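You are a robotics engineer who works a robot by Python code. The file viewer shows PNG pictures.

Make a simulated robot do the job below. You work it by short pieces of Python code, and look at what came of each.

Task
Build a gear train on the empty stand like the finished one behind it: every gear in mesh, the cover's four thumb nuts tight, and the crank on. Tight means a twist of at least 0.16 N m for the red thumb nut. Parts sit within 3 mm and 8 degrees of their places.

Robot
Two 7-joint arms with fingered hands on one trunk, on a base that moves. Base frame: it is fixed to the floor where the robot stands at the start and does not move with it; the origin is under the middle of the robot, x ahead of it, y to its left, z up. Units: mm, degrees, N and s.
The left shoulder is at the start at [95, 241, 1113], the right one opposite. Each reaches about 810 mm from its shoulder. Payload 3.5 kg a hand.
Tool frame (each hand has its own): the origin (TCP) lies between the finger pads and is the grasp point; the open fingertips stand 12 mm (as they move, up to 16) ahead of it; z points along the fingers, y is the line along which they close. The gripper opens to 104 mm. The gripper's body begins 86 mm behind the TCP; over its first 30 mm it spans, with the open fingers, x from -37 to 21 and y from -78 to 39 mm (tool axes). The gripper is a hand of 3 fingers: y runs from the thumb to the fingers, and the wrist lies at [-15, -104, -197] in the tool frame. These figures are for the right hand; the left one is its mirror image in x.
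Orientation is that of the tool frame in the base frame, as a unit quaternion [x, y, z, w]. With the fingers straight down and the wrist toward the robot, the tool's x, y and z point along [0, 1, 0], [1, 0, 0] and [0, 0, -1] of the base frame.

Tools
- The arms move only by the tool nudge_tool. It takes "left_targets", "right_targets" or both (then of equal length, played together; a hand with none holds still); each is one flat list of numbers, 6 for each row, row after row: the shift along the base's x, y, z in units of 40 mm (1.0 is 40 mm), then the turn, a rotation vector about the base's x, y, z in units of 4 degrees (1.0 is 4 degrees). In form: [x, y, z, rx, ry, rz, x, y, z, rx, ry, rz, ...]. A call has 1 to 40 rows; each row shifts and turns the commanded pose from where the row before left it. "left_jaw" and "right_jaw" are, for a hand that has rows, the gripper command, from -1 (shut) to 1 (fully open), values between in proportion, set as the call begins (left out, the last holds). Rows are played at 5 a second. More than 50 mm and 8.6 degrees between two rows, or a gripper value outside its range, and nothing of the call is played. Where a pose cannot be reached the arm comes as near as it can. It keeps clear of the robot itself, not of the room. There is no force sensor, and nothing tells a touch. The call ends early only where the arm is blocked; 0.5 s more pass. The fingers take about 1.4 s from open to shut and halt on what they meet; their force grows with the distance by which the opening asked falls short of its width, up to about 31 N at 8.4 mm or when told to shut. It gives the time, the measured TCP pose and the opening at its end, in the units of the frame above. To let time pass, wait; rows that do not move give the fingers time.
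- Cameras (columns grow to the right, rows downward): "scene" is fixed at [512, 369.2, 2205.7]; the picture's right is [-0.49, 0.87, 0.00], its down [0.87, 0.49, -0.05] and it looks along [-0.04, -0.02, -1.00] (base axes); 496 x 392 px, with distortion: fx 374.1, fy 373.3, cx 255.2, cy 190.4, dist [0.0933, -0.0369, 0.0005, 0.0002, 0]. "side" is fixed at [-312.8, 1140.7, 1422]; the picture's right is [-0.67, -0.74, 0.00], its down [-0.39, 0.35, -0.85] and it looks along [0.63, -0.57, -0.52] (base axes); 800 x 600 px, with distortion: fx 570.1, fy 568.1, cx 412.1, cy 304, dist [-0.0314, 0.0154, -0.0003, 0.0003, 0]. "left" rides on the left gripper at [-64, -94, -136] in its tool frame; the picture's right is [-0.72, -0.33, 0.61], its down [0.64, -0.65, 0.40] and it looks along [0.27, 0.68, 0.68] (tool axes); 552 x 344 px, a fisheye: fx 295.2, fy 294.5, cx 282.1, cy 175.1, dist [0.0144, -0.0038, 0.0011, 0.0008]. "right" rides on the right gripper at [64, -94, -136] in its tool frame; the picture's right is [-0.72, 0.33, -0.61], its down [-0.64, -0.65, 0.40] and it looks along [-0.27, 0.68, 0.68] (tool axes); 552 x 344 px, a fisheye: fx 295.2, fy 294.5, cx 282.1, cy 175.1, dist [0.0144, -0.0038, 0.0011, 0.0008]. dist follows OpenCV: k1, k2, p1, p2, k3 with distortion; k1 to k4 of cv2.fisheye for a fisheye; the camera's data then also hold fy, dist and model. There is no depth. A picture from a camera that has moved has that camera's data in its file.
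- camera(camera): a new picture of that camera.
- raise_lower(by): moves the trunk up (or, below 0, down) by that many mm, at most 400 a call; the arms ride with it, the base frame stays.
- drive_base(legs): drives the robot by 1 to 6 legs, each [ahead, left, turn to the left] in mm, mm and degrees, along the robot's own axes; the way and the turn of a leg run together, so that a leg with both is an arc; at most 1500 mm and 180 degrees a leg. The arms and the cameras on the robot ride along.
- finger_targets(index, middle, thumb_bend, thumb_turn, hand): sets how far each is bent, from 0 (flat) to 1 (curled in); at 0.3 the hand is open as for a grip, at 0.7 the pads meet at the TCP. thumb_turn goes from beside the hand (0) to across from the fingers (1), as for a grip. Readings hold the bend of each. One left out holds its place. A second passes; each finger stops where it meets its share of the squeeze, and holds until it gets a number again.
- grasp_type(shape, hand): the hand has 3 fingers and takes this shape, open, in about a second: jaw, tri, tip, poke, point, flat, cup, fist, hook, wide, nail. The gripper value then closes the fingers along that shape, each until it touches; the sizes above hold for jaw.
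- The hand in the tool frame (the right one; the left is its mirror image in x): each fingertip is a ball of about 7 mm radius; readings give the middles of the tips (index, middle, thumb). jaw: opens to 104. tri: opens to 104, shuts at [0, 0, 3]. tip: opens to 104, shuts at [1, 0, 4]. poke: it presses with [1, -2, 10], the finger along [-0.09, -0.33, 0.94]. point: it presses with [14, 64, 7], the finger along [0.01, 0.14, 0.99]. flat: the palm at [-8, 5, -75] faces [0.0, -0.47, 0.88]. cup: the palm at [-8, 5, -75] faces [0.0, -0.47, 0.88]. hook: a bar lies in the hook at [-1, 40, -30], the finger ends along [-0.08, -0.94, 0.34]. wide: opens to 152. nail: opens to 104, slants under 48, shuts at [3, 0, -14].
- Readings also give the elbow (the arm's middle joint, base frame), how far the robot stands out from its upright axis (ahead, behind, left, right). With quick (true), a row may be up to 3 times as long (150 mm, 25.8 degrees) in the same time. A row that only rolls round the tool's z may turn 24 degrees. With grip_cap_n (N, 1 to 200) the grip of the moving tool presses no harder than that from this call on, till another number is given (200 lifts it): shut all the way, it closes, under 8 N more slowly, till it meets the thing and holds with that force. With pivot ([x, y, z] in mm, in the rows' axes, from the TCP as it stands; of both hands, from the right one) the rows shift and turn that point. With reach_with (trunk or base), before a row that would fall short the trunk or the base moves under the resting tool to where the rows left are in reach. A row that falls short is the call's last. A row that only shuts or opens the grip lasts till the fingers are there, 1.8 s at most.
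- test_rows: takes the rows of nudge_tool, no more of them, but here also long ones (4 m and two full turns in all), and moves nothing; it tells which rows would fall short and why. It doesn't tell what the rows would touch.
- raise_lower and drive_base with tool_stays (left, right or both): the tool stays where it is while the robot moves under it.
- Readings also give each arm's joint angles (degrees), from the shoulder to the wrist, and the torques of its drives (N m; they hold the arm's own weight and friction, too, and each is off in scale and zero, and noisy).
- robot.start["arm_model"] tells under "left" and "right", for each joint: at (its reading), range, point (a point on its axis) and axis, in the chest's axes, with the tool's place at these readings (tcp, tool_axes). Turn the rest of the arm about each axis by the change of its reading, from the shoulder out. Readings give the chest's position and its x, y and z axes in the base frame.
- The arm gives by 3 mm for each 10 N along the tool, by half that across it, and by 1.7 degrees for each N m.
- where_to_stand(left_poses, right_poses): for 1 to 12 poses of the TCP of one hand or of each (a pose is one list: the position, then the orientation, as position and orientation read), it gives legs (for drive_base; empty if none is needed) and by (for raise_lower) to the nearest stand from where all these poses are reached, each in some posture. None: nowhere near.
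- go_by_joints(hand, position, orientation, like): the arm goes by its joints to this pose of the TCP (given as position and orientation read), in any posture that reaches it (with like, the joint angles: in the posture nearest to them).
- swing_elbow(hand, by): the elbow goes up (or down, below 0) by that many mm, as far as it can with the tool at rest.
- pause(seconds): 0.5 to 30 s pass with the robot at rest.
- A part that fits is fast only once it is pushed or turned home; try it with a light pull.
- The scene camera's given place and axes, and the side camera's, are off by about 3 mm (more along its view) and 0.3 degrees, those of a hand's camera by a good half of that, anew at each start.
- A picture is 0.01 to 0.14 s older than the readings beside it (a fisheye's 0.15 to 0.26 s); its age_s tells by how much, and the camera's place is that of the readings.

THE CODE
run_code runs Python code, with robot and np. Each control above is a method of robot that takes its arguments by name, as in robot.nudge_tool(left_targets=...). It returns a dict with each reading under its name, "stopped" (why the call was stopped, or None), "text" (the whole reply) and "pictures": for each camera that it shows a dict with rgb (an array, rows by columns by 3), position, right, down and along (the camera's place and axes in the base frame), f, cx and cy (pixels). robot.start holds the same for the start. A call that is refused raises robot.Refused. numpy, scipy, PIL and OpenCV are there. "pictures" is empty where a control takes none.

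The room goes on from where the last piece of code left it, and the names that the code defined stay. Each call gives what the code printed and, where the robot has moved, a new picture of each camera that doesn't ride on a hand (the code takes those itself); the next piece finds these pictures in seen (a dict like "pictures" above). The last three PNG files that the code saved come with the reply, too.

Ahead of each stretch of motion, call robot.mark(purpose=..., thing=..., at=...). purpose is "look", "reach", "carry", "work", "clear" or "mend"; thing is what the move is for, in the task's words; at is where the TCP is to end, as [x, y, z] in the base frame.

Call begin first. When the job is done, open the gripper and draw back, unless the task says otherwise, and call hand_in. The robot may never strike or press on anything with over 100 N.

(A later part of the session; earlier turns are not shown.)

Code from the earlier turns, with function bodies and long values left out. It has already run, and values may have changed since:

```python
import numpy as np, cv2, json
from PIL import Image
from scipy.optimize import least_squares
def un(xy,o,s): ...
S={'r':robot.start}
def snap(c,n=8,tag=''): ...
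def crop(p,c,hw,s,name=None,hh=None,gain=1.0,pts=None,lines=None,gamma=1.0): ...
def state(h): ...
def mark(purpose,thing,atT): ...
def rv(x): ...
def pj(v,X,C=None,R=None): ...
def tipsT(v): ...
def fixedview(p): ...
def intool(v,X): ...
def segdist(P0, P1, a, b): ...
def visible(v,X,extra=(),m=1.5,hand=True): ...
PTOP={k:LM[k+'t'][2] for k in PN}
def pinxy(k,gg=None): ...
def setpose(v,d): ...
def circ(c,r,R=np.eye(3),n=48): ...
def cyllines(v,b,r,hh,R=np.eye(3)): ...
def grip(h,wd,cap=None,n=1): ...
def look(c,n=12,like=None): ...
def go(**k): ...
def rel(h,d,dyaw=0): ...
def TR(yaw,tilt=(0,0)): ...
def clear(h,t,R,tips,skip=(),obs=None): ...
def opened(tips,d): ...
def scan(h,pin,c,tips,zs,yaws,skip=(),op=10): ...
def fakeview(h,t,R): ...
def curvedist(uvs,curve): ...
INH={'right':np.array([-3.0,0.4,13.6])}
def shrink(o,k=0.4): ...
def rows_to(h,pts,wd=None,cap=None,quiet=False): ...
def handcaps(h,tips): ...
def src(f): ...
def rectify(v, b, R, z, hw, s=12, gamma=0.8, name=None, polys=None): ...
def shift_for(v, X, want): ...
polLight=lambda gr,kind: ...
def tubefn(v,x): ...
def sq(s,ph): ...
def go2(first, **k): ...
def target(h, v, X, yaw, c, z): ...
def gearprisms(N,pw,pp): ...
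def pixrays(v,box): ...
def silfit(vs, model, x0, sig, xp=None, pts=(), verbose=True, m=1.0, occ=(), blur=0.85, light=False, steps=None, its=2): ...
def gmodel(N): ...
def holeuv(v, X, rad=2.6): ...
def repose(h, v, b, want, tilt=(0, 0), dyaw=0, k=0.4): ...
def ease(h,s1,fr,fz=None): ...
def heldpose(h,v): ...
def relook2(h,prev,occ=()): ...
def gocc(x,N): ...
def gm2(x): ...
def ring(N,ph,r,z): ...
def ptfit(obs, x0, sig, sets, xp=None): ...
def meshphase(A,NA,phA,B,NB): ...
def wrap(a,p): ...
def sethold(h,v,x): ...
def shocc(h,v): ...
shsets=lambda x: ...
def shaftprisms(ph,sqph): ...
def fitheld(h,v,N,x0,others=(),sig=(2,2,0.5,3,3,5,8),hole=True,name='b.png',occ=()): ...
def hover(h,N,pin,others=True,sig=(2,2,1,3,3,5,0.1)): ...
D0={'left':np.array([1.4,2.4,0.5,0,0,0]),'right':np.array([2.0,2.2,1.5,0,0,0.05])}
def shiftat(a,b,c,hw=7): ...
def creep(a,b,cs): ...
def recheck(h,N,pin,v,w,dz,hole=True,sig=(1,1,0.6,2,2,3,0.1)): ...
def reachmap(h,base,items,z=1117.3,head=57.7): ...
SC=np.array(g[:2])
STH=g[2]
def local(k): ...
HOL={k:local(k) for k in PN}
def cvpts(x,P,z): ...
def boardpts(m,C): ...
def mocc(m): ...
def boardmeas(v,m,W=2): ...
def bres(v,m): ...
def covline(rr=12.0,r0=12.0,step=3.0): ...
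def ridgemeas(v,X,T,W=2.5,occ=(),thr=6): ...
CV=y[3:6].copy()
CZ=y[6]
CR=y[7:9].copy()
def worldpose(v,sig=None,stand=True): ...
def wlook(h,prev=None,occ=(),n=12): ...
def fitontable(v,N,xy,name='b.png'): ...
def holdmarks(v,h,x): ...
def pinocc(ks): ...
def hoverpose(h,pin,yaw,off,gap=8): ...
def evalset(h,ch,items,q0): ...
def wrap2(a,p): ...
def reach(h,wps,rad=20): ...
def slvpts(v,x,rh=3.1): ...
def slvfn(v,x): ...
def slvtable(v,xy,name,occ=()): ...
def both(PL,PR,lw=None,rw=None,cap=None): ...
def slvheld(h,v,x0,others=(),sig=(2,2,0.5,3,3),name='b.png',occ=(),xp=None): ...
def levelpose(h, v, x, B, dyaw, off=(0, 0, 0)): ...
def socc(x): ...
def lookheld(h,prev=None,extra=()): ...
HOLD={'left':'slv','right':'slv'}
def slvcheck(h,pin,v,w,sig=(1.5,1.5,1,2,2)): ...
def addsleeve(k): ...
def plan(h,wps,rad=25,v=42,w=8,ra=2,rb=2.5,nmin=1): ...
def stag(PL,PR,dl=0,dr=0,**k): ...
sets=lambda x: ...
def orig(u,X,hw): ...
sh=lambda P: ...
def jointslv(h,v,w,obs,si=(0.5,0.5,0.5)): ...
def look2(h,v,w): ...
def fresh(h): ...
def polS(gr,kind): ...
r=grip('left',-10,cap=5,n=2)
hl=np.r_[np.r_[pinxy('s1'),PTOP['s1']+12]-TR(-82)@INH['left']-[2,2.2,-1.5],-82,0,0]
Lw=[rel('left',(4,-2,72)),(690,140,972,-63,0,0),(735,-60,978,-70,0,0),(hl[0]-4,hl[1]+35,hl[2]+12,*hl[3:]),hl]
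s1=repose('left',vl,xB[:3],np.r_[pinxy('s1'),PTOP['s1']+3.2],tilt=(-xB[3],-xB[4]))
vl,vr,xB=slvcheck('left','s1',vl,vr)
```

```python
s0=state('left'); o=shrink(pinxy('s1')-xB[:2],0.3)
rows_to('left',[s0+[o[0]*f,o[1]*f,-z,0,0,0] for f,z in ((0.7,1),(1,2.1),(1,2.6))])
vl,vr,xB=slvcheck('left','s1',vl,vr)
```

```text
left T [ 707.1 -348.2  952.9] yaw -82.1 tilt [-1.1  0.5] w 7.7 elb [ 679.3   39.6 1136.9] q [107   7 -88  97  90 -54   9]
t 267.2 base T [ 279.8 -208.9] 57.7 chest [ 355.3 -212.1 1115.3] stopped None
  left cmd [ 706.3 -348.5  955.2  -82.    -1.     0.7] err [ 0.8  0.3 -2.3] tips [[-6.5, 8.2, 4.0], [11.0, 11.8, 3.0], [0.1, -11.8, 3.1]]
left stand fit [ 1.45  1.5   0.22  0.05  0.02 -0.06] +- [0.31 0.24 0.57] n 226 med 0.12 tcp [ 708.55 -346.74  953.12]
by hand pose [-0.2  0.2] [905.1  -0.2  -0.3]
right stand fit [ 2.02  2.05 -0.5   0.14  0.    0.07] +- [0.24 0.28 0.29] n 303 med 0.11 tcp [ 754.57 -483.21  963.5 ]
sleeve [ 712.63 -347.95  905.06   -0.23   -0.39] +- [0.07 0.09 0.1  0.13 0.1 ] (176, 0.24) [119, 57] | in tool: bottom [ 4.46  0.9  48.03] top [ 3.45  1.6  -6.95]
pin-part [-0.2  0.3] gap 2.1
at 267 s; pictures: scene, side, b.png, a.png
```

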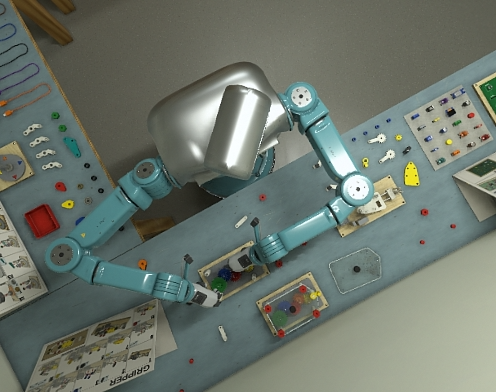

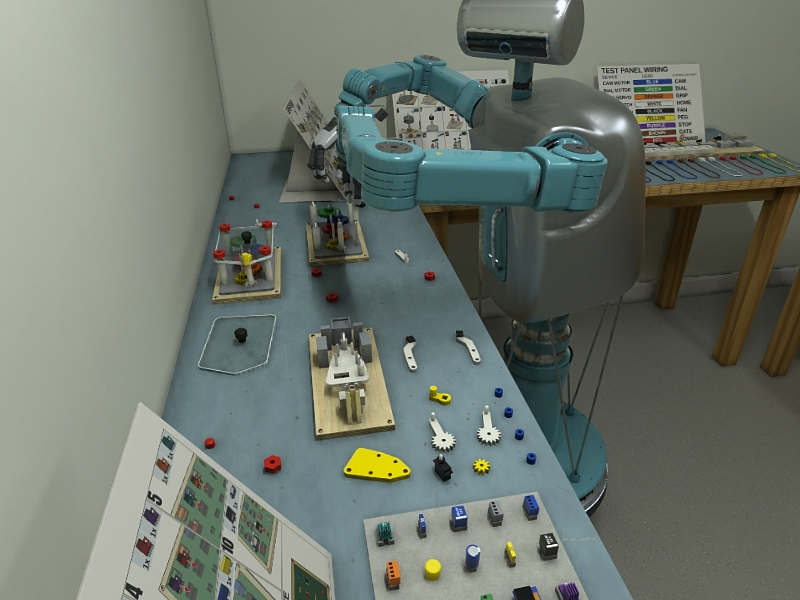

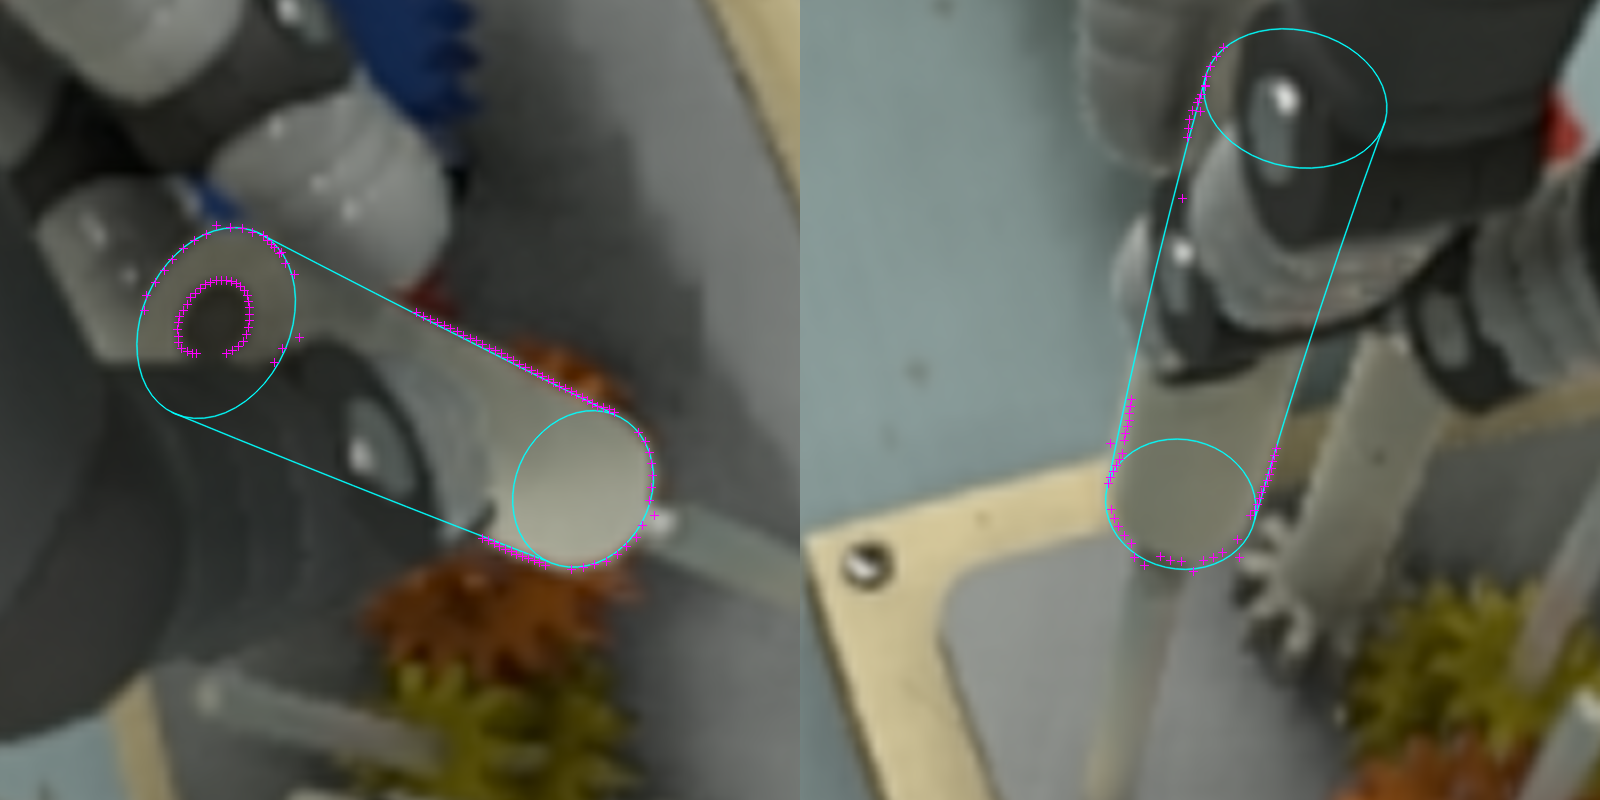

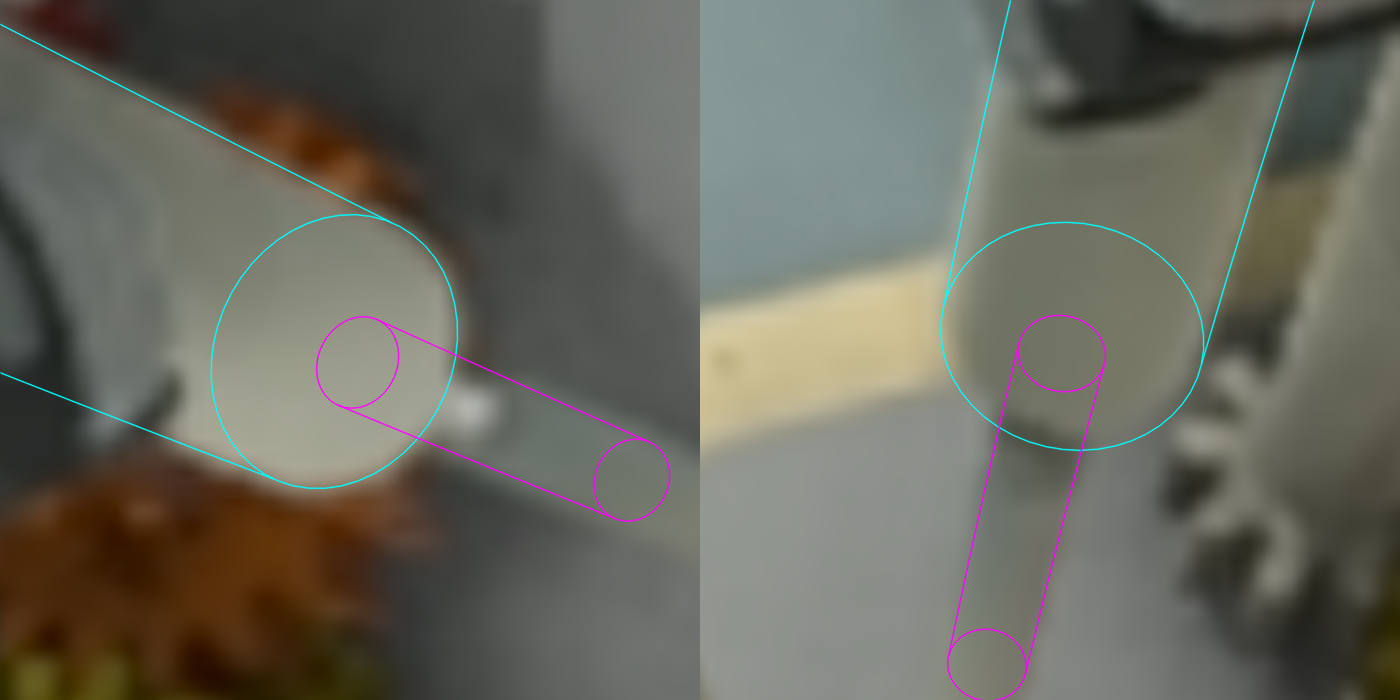

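```python
s0=state('left')
rows_to('left',[s0+[0,0.1,-z,0,0,0] for z in (1.3,3,5,7.4,10,12)])
vl,vr,xB=slvcheck('left','s1',vl,vr)
T_=S['r']['left_fingertips']; print([clear('left',vl['t']-[0,0,dz],vl['Rt'],TT,skip=('s1',)) for dz in (40,46,52) for TT in (T_,opened(T_,21))])
```

```text
left T [ 706.6 -349.4  941.4] yaw -82.2 tilt [-1.   0.7] w 7.7 elb [ 679.2   37.3 1129.2] q [106   8 -89  97  89 -53   9]
t 268.7 base T [ 279.8 -208.9] 57.7 chest [ 355.3 -212.1 1115.3] stopped None
  left cmd [ 706.3 -348.4  943.2  -82.    -1.     0.7] err [ 0.3 -0.9 -1.8] tips [[-6.5, 8.2, 4.0], [11.0, 11.8, 3.0], [0.1, -11.8, 3.1]]
left stand fit [ 1.73  2.63  0.82 -0.01 -0.01  0.  ] +- [0.28 0.22 0.56] n 219 med 0.09 tcp [ 708.36 -346.74  942.22]
by hand pose [0.1 0.3] [894.1  -0.2  -0.2]
right stand fit [ 2.08  1.88 -0.69  0.22  0.    0.08] +- [0.25 0.29 0.29] n 287 med 0.11 tcp [ 754.63 -483.38  963.31]
sleeve [ 712.2  -347.71  894.48   -0.2    -0.31] +- [0.08 0.09 0.12 0.14 0.11] (163, 0.2) [120, 43] | in tool: bottom [ 4.39  0.7  47.7 ] top [ 3.3   1.37 -7.29]
pin-part [0.2 0.1] gap -8.5
[(17.4, 'p2'), (17.1, 'p2'), (14.8, 'p2'), (14.2, 'p2'), (13.3, 'p2'), (12.5, 'p2')]
at 269 s; pictures: scene, side, b.png, a.png
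```

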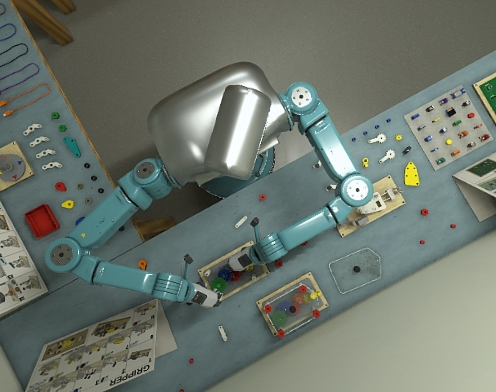

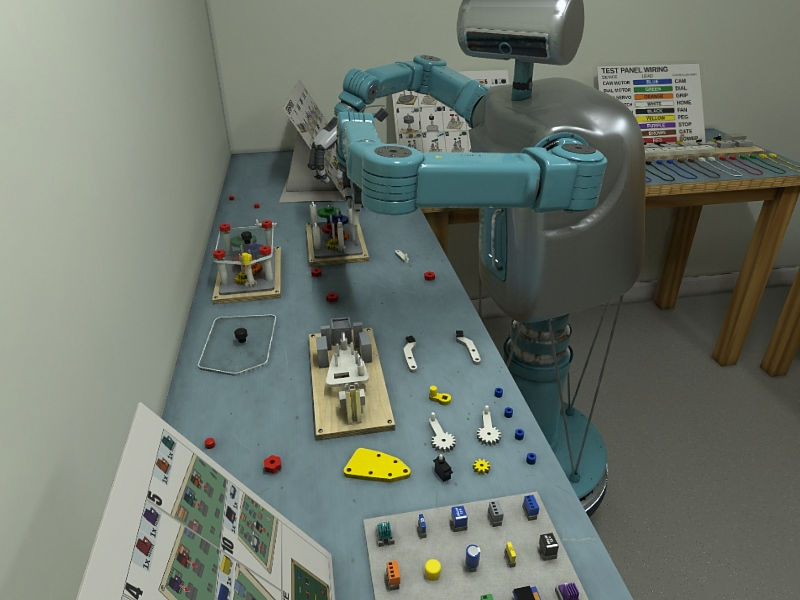

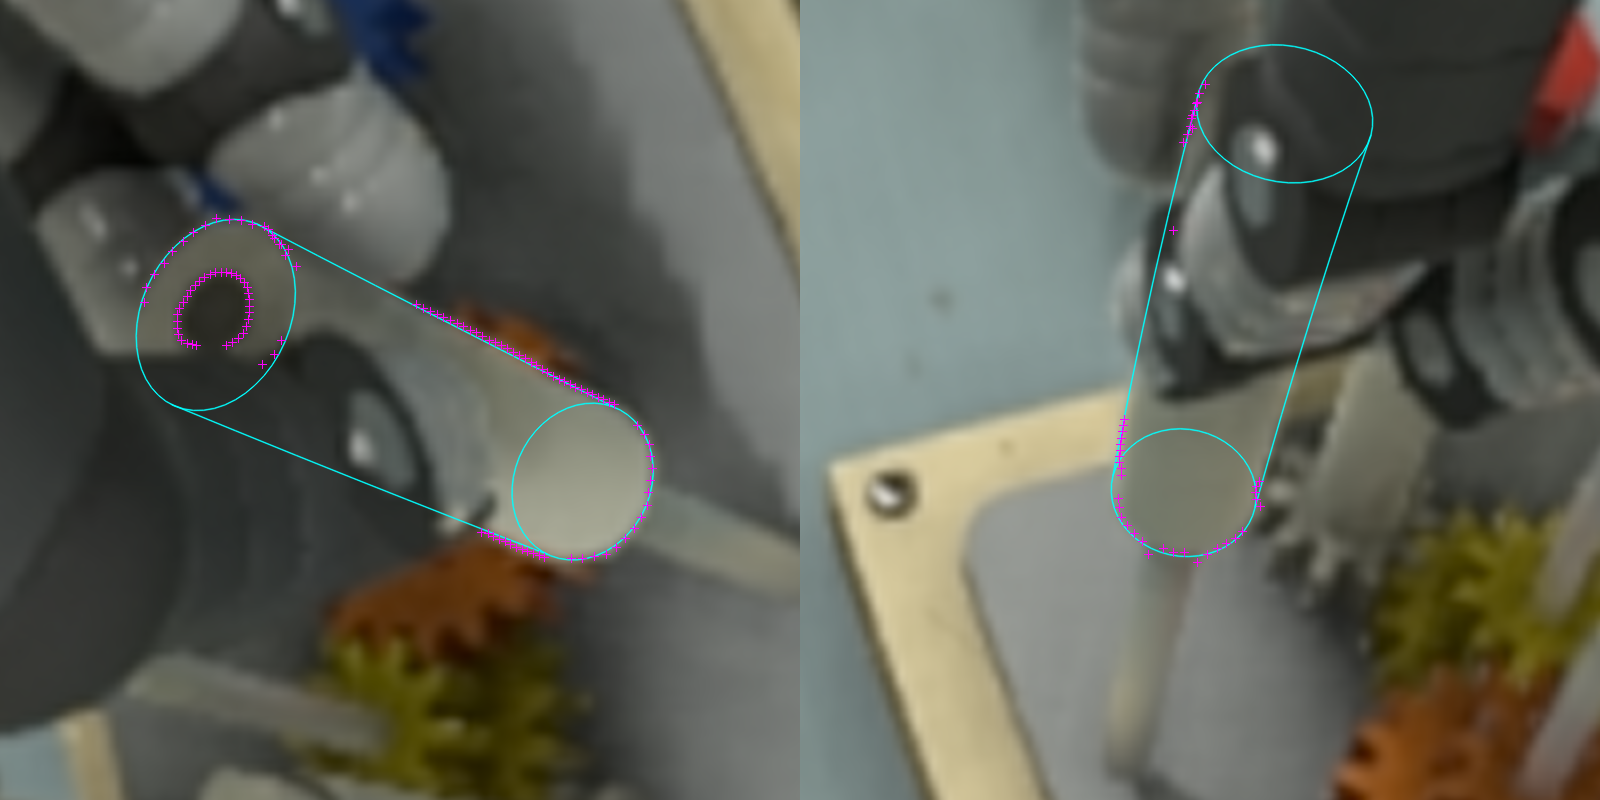

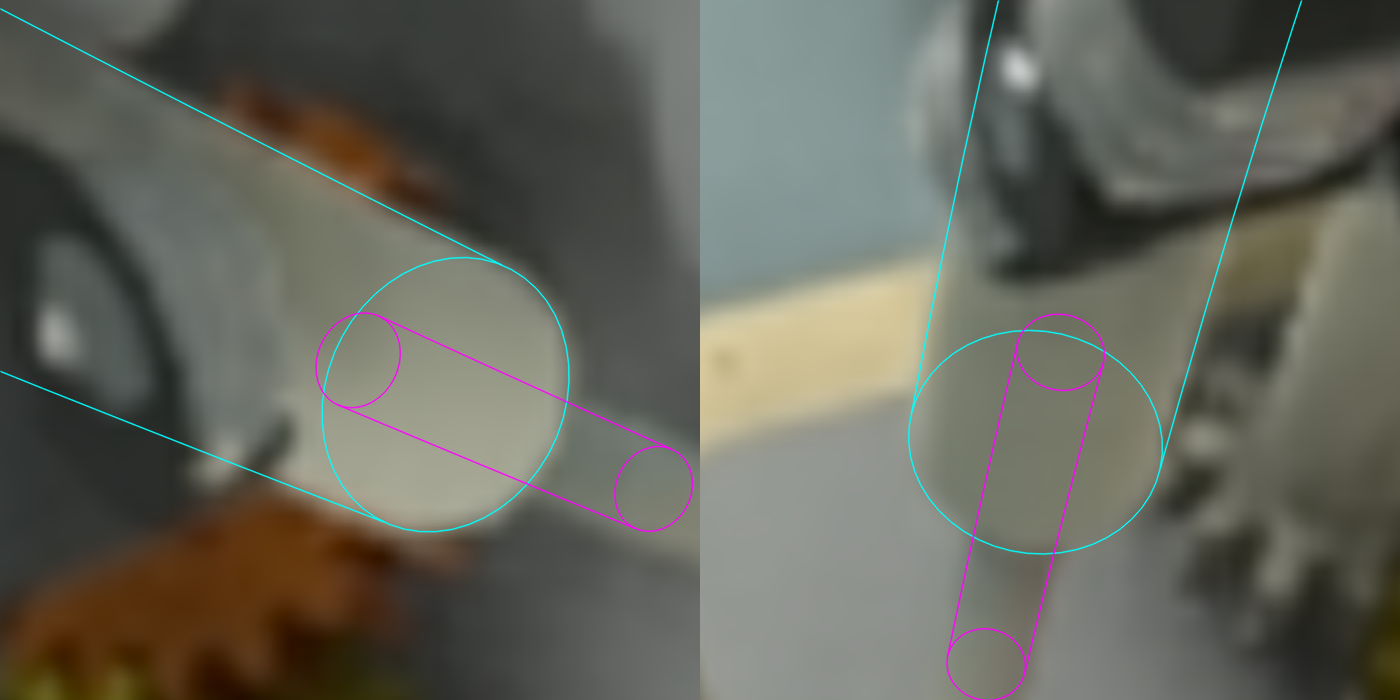

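```python
s0=state('left')
rows_to('left',[s0+[0,0,-z,0,0,0] for z in (2.5,7,14,23,33,42,48,52,53.5)])
vl=lookheld('left',vl); x=heldpose('left',vl); print(x)
xx=slvheld('left',vl,x,sig=(1,1,1,2,2),name='c.png')
sd=fixedview(snap('side',16)); sc=fixedview(snap('scene',16))
P,T_=covline(*CR)
crop(sd['p'],pj(sd,[955,-8,830])[0],50,10,'a.png',hh=40,lines=[pj(sd,cvpts(CV,P,CZ))],pts=pj(sd,cvpts(CV,np.array(list(HOL.values())),CZ)))
crop(sd['p'],pj(sd,[955,-270,890])[0],45,10,'b.png',hh=50)
```

```text
left T [ 706.4 -348.8  887.6] yaw -82.2 tilt [-1.   0.7] w 9.0 elb [ 677.6   39.2 1099.4] q [100   7 -93  97  82 -49  10]
t 270.8 base T [ 279.8 -208.9] 57.7 chest [ 355.3 -212.2 1115.3] stopped None
  left cmd [ 706.3 -348.4  889.7  -82.    -1.     0.7] err [ 0.1 -0.4 -2.1] tips [[-6.1, 8.8, 4.3], [10.7, 11.0, 2.5], [-0.2, -12.7, 3.2]]
left stand fit [ 1.65  2.36  0.27  0.03 -0.09  0.07] +- [0.12 0.13 0.53] n 198 med 0.08 tcp [ 708.04 -346.46  887.87]
[ 711.9 -347.4  840.1   -0.2   -0.4    0.1    0.1]
sleeve [ 711.9  -347.24  840.16    3.92    1.64] +- [0.24 0.29 0.62 0.26 0.27] (91, 0.14) [91] | in tool: bottom [ 4.37  0.55 47.67] top [ 4.66  5.36 -7.12]
a.png origin (190, 298) scale 10
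b.png origin (201, 197) scale 10
at 271 s; pictures: scene, side, c.png, a.png, b.png
```

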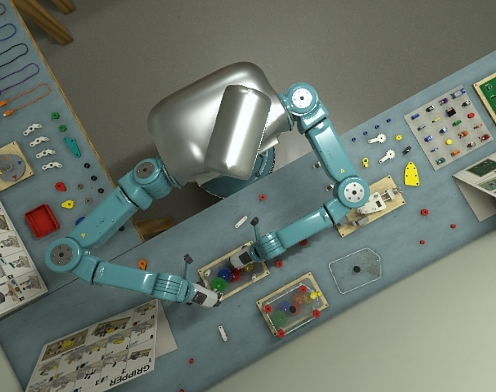

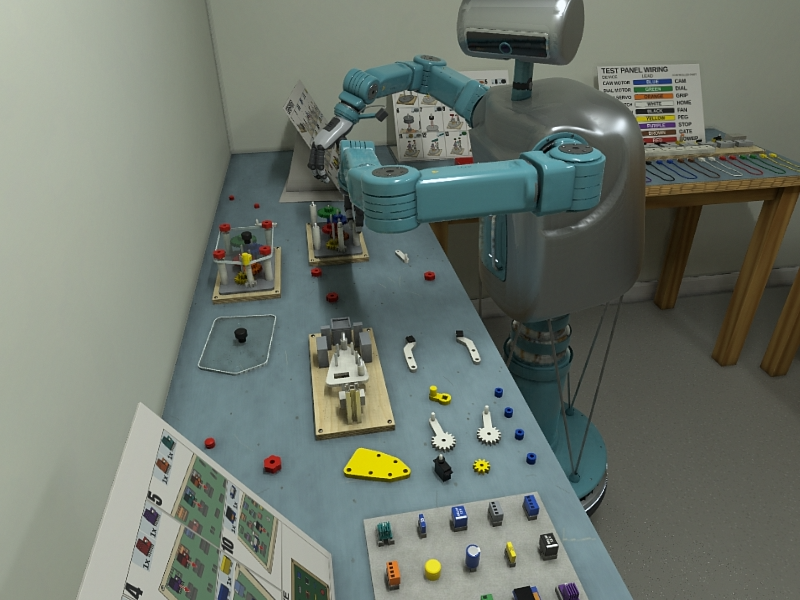

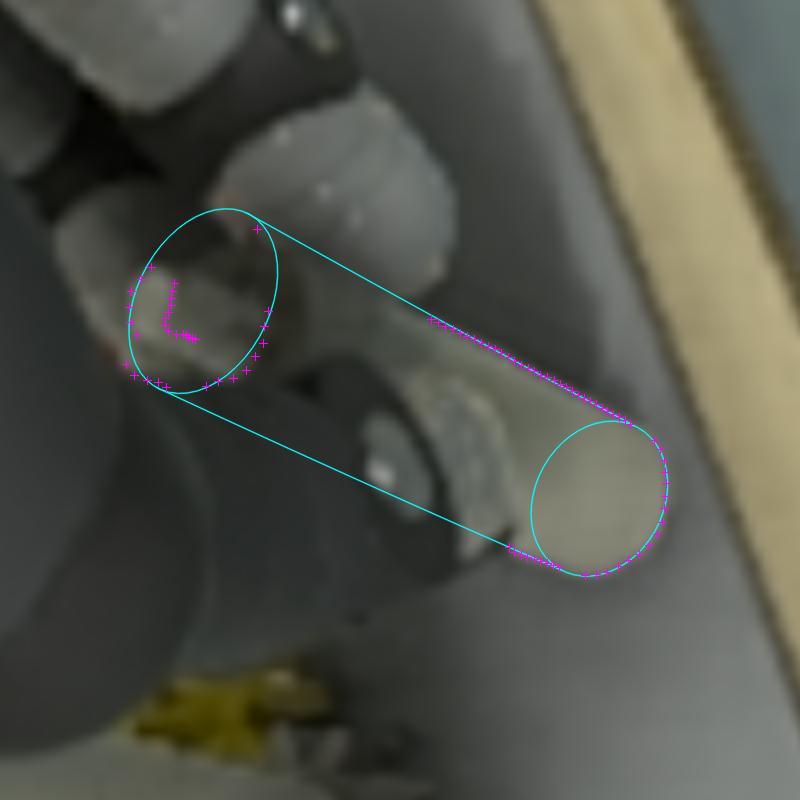

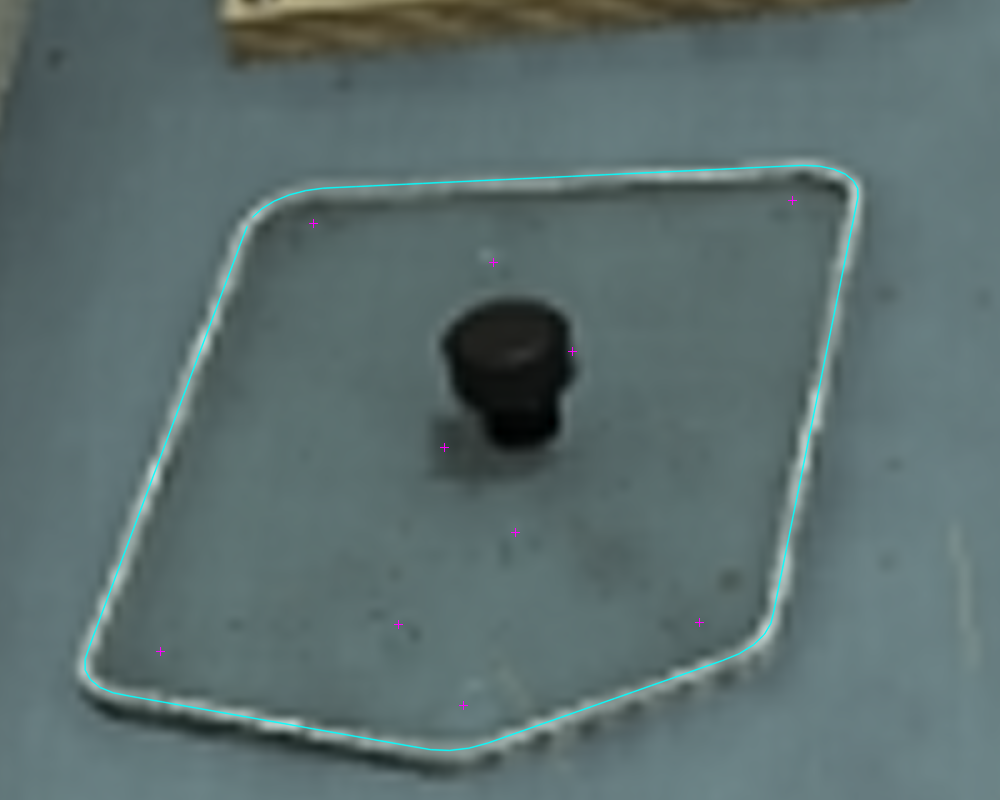

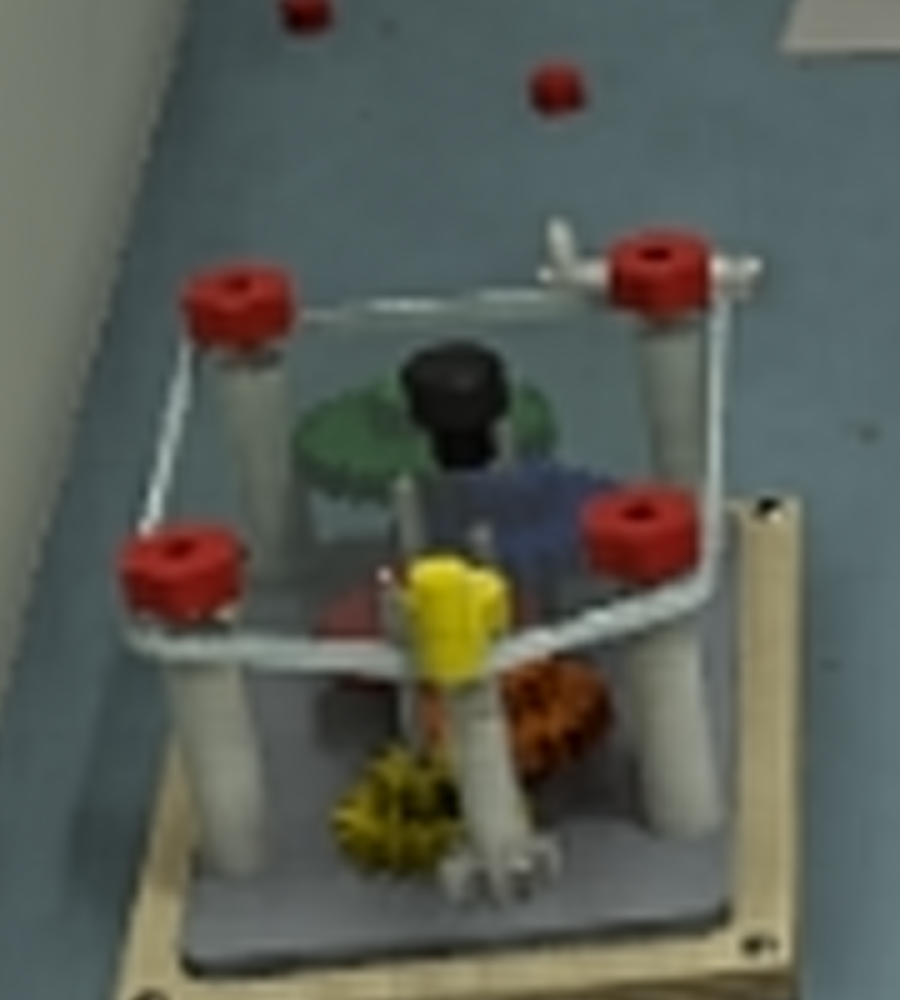

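```python
mark('clear','white sleeve',rel('left',(0,0,55)))
grip('left',33); HOLD['left']=None; addsleeve('s1')
KX=np.array([952.,-10.])
for yaw in (-70,-62,-50):
    print(yaw,reach('left',[rel('left',(0,0,50)),(850,-120,955,yaw,0,0),(948,-14,920,yaw,0,0),(949,-13,835,yaw,0,0),(949,-13,965,yaw,0,0),(800,-250,965,yaw+5,0,0),(750,-412,940,yaw+5.6,0,0)],rad=5))
for yaw in (-64,-56,-44):
    f=fakeview('left',(752,-409,925),TR(yaw)); X=cvpts(np.r_[SC,STH],P,914); ok=visible(f,X,hand=False)
    C=np.tile(f['C'],(len(X),1))
    for a,b,r in handcaps('left',[[-6,16,4],[11,16,4],[0,-17,3]]): ok&=segdist(C,X,f['t']+f['Rt']@a,f['t']+f['Rt']@b)>r+1.5
    print(yaw,ok.sum(),''.join('#' if o else '.' for o in ok))
print(np.round(P[::17]))
```

```text
left T [ 706.3 -348.7  887.7] yaw -82.2 tilt [-1.   0.7] w 33.4 elb [ 677.6   39.2 1099.4] q [100   8 -93  97  82 -49  10]
t 272.3 base T [ 279.8 -208.9] 57.7 chest [ 355.3 -212.2 1115.3] stopped None
tips [[-6.7, 24.4, 4.4], [10.2, 23.0, 2.8], [-0.5, -23.8, 2.3]] bend [0.57, 0.58, 0.57, 1.0]
-70 ok
-62 ok
-50 ok
-64 84 ...................................#########..........................................###########################################################################.........
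-56 89 ......................................##########........................................###############################################################################...
-44 95 ###........................................#############...................................###############################################################################
[[ 58. -78.]
 [ 58. -24.]
 [ 58.  30.]
 [ 40.  74.]
 [-12.  90.]
 [-58.  62.]
 [-58.   8.]
 [-58. -46.]
 [-43. -91.]
 [ 11. -91.]]
at 272 s; pictures: scene, side
```

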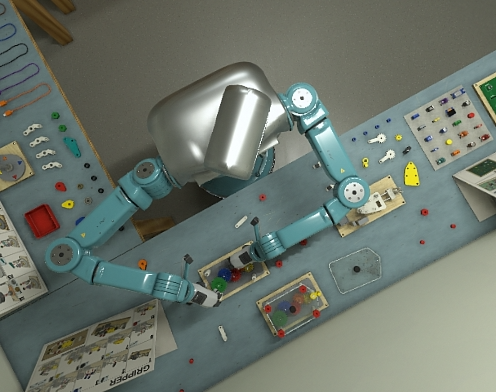

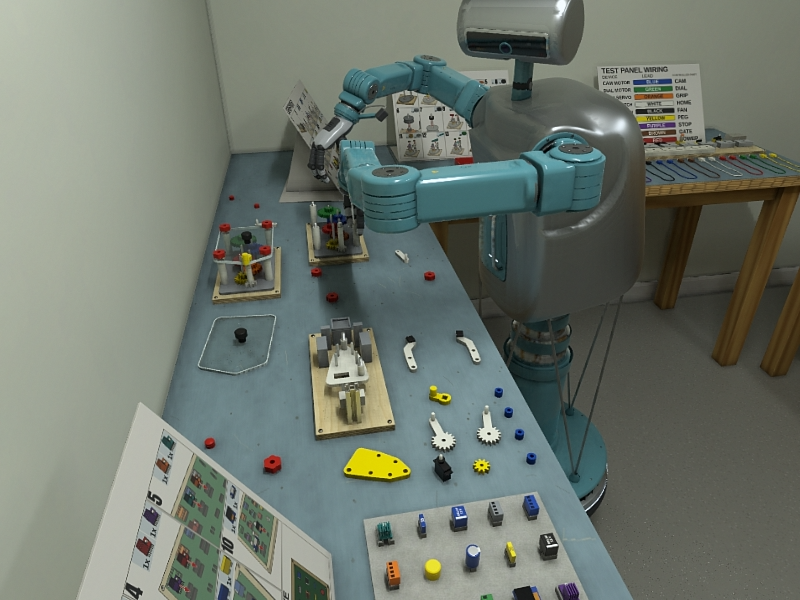

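```python
e=KX-(TR(-60)@[1.3,1,0])[:2]-[1.5,2.5]
Lw=[rel('left',(0,0,52)),(830,-150,955,-68,0,0),(e[0]-6,e[1]-8,925,-60,0,0),(e[0],e[1],874,-60,0,0)]
mark('reach','cover',(*KX,836))
go(L=Lw,rad=20,ra=3)
vl=wlook('left'); VK=vl
crop(vl['p'],(380,220),172,3,'a.png',hh=124,lines=[pj(vl,cvpts(CV,P,CZ))],pts=pj(vl,cvpts(CV,np.array(list(HOL.values())),CZ)))
crop(vl['p'],pj(vl,np.r_[KX,835])[0],40,11,'b.png',gamma=0.5)
vr=wlook('right'); Image.fromarray(vr['p']['rgb']).resize((1104,688),Image.LANCZOS).save('c.png')
```

```text
left T [951.3 -12.7 872. ] yaw -60.3 tilt [-0.2  0.3] w 34.0 elb [ 645.4  164.3 1078.7] q [ 94  32 -82  55 108 -61 -45]
t 275.7 base T [ 279.8 -208.9] 57.7 chest [ 354.5 -213.8 1116. ] stopped None
  left cmd [948.9 -12.3 874.  -60.    0.    0. ] err [ 2.4 -0.4 -2. ] tips [[-6.7, 24.4, 4.4], [10.2, 23.0, 2.8], [-0.5, -23.8, 2.3]]
  > left joints allow a turn about the tool's z of: [20.0, -150.0]
left world fit [-0.42  3.04 -0.33  0.12  0.09 -0.02] +- [0.09 0.18 0.22] n 0 157 91 tcp [950.84  -9.62 871.67]
a.png origin (208, 96) scale 3
b.png origin (280, 207) scale 11
right world fit [ 2.19  2.23 -0.6   0.12  0.01  0.09] +- [0.13 0.15 0.21] n 316 228 0 tcp [ 754.74 -483.03  963.5 ]
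at 276 s; pictures: scene, side, a.png, b.png, c.png
```

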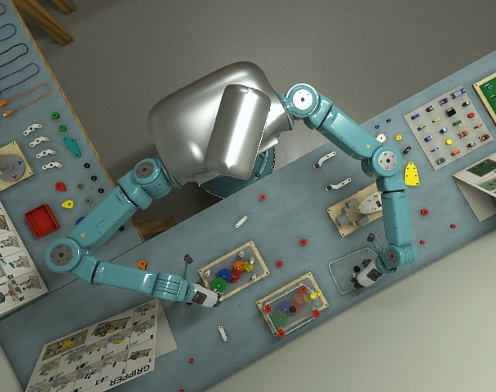

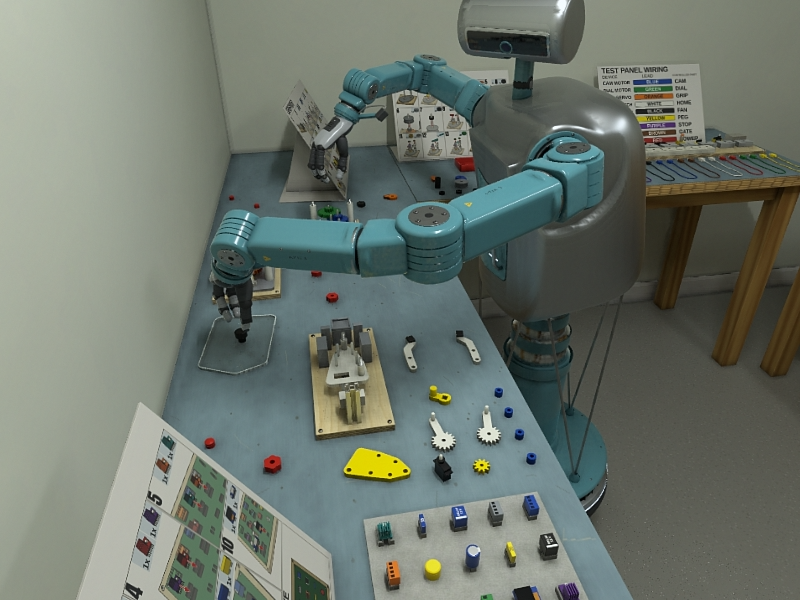

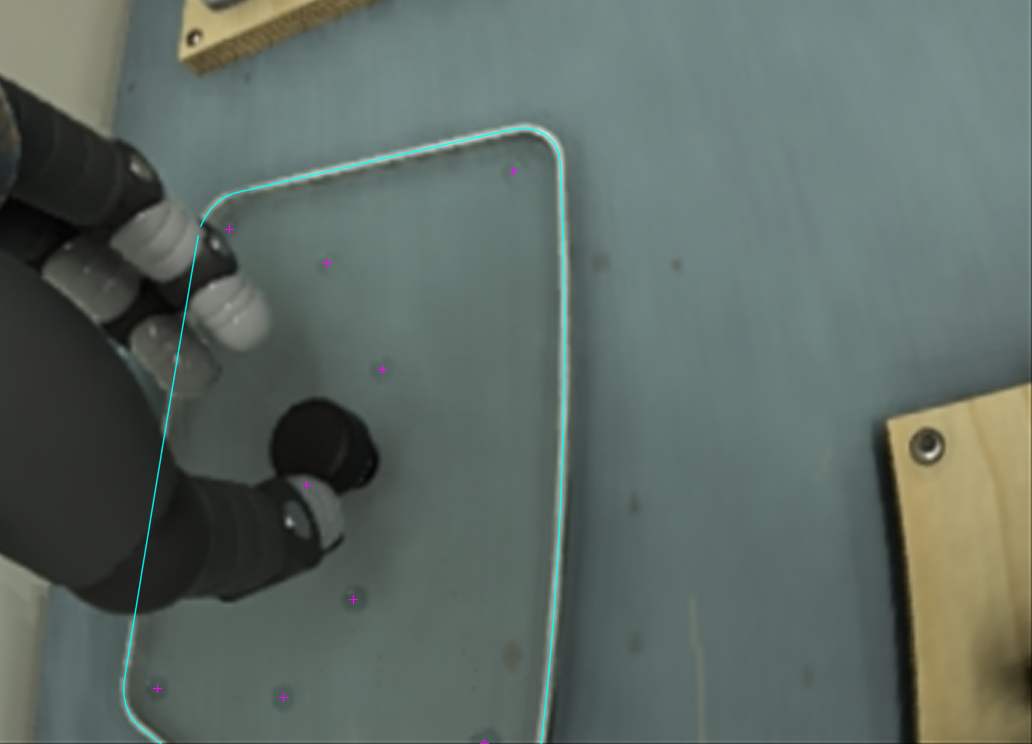

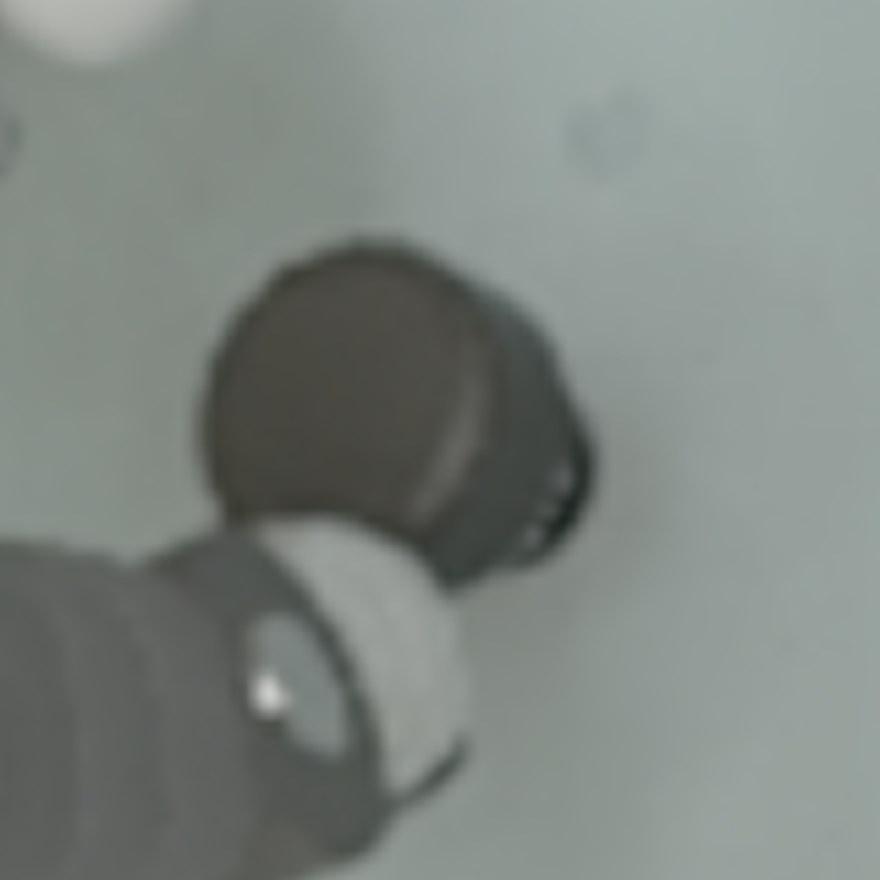

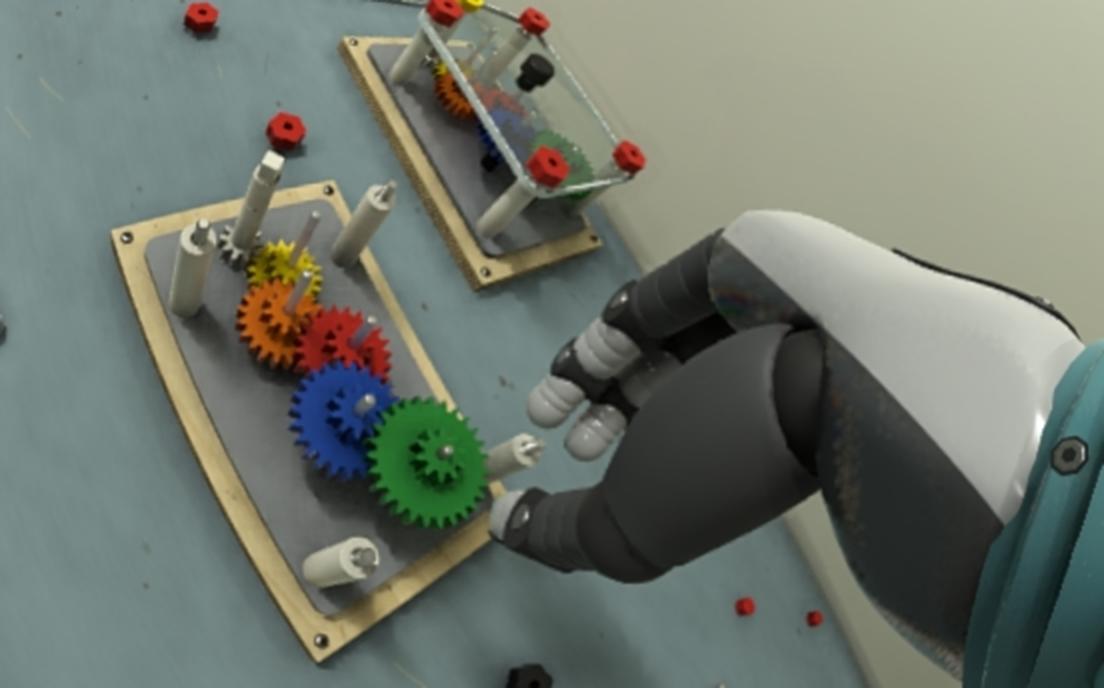

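```python
ok_=(280,207); os_=(190,298)
def kres(p):
    x,y,r,z1,z0,rn,dx,dy=p; out=[]
    q=np.array([un(t,ok_,11) for t in [(197,420),(207,355),(240,298),(290,258),(360,236),(410,243),(205,485),(222,520)]]); out.append(curvedist(q,pj(vl,circ(np.r_[x,y,z1],r,np.eye(3),96))))
    q=np.array([un(t,ok_,11) for t in [(520,305),(548,345),(563,385),(465,585)]]); out.append(curvedist(q,pj(vl,circ(np.r_[x,y,z0],r,np.eye(3),96))))
    q=np.array([un(t,ok_,11) for t in [(590,425),(599,470),(585,525),(555,558),(520,572)]]); out.append(curvedist(q,pj(vl,circ(np.r_[x,y,CZ],rn,np.eye(3),96))))
    q=np.array([un(t,os_,10) for t in [(445,345),(462,315),(510,298),(555,307),(571,330)]]); out.append(curvedist(q,pj(sd,circ(np.r_[x+dx,y+dy,z1],r,np.eye(3),96))))
    q=np.array([un(t,os_,10) for t in [(452,385),(475,410),(565,392),(574,370)]]); out.append(curvedist(q,pj(sd,circ(np.r_[x+dx,y+dy,z0],r,np.eye(3),96))))
    q=np.array([un(t,os_,10) for t in [(485,432),(515,449),(548,442),(559,422)]]); out.append(curvedist(q,pj(sd,circ(np.r_[x+dx,y+dy,CZ],rn,np.eye(3),96))))
    return np.r_[np.concatenate(out),dx/5,dy/5]
r_=least_squares(kres,[952,-10,10,845,835,6,0,0]); print(np.round(r_.x,2),np.round(r_.fun,1)); KN=r_.x
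print('knob local',(rv([0,0,-CV[2]])@np.r_[KN[:2]-CV[:2],0])[:2],'in tool',intool(vl,np.r_[KN[:2],CZ]))
Rc=rv([0,0,CV[2]]); v32=dict(vl); v32['p']=snap('left',40)
ims=[]
for k in ('s4','s3','s2','s1','p5','p4','p2','p1'):
    im=rectify(v32,np.r_[CV[:2],0]+Rc@np.r_[HOL[k],0],Rc,CZ,10,s=15,gamma=1).astype(float); m=np.median(im,(0,1)); im=np.clip(128+(im-m)*7,0,255).astype(np.uint8).copy()
    cv2.circle(im,(150,150),int(3.5*15 if k[0]=='s' else 2.75*15),(0,255,255),1); ims.append(im)
Image.fromarray(np.vstack([np.hstack(ims[:4]),np.hstack(ims[4:])])).save('a.png')
```

```text
[952.9 -10.   10.7 846.  836.3   6.8  -0.2   1.2] [ 0.2 -0.2 -0.2  0.  -0.  -0.2  0.2  0.2  0.   0.2  0.1  0.1  0.2  0.1 -0.3 -0.2  0.  -0.  -0.1 -0.2 -0.  -0.5 -0.1 -0.3 -0.3  0.  -0.1  0.2  0.   0.3 -0.
  0.2]
knob local [-5.9 -5.3] in tool [ 1.9  1.4 47. ]
at 276 s; pictures: a.png
```

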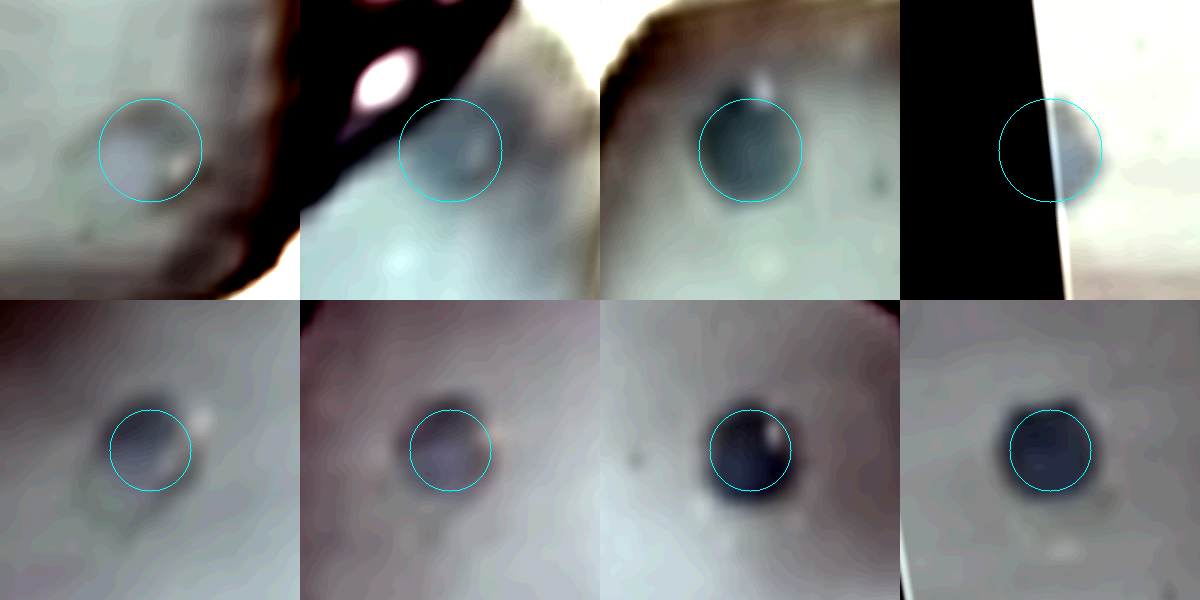

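```python
sl=np.array(target('left',vl,KN,-60.3,(1.3,1.0),CZ+12.3)); sl[3]=-60; print(state('left'),sl)
rows_to('left',ease('left',sl,[0.45,0.9,1,1,1,1,1],[0.1,0.32,0.57,0.78,0.91,0.975,1]))
vl=wlook('left',vl); print('knob foot in tool',intool(vl,np.r_[KN[:2],CZ]),'tips',np.round(tipsT(vl),1))
crop(vl['p'],pj(vl,np.r_[KN[:2],835])[0],45,10,'b.png',gamma=0.6,lines=cyllines(vl,np.r_[KN[:2],KN[4]],KN[2],KN[3]-KN[4]))
```

```text
[948.9 -12.3 874.  -60.    0.    0. ] [949.3 -12.4 839.3 -60.    0.    0. ]
left T [950.2 -12.7 838.5] yaw -60.1 tilt [-0.1  0.2] w 34.0 elb [ 640.4  160.3 1060.7] q [ 90  31 -82  53 107 -58 -48]
t 277.4 base T [ 279.8 -208.9] 57.7 chest [ 354.6 -213.7 1116. ] stopped None
  left cmd [949.3 -12.4 839.3 -60.    0.    0. ] err [ 0.9 -0.3 -0.8] tips [[-6.7, 24.4, 4.4], [10.2, 23.0, 2.8], [-0.5, -23.8, 2.3]]
left world fit [-0.75  2.94  0.34  0.01  0.09 -0.21] +- [0.09 0.18 0.18] n 0 127 87 tcp [949.47  -9.77 838.84]
knob foot in tool [ 3.   1.9 14.1] tips [[955.7 -34.3 834.4]
 [969.7 -24.7 835.9]
 [937.2  10.7 836.6]]
b.png origin (245, 190) scale 10
at 277 s; pictures: scene, side, b.png
```

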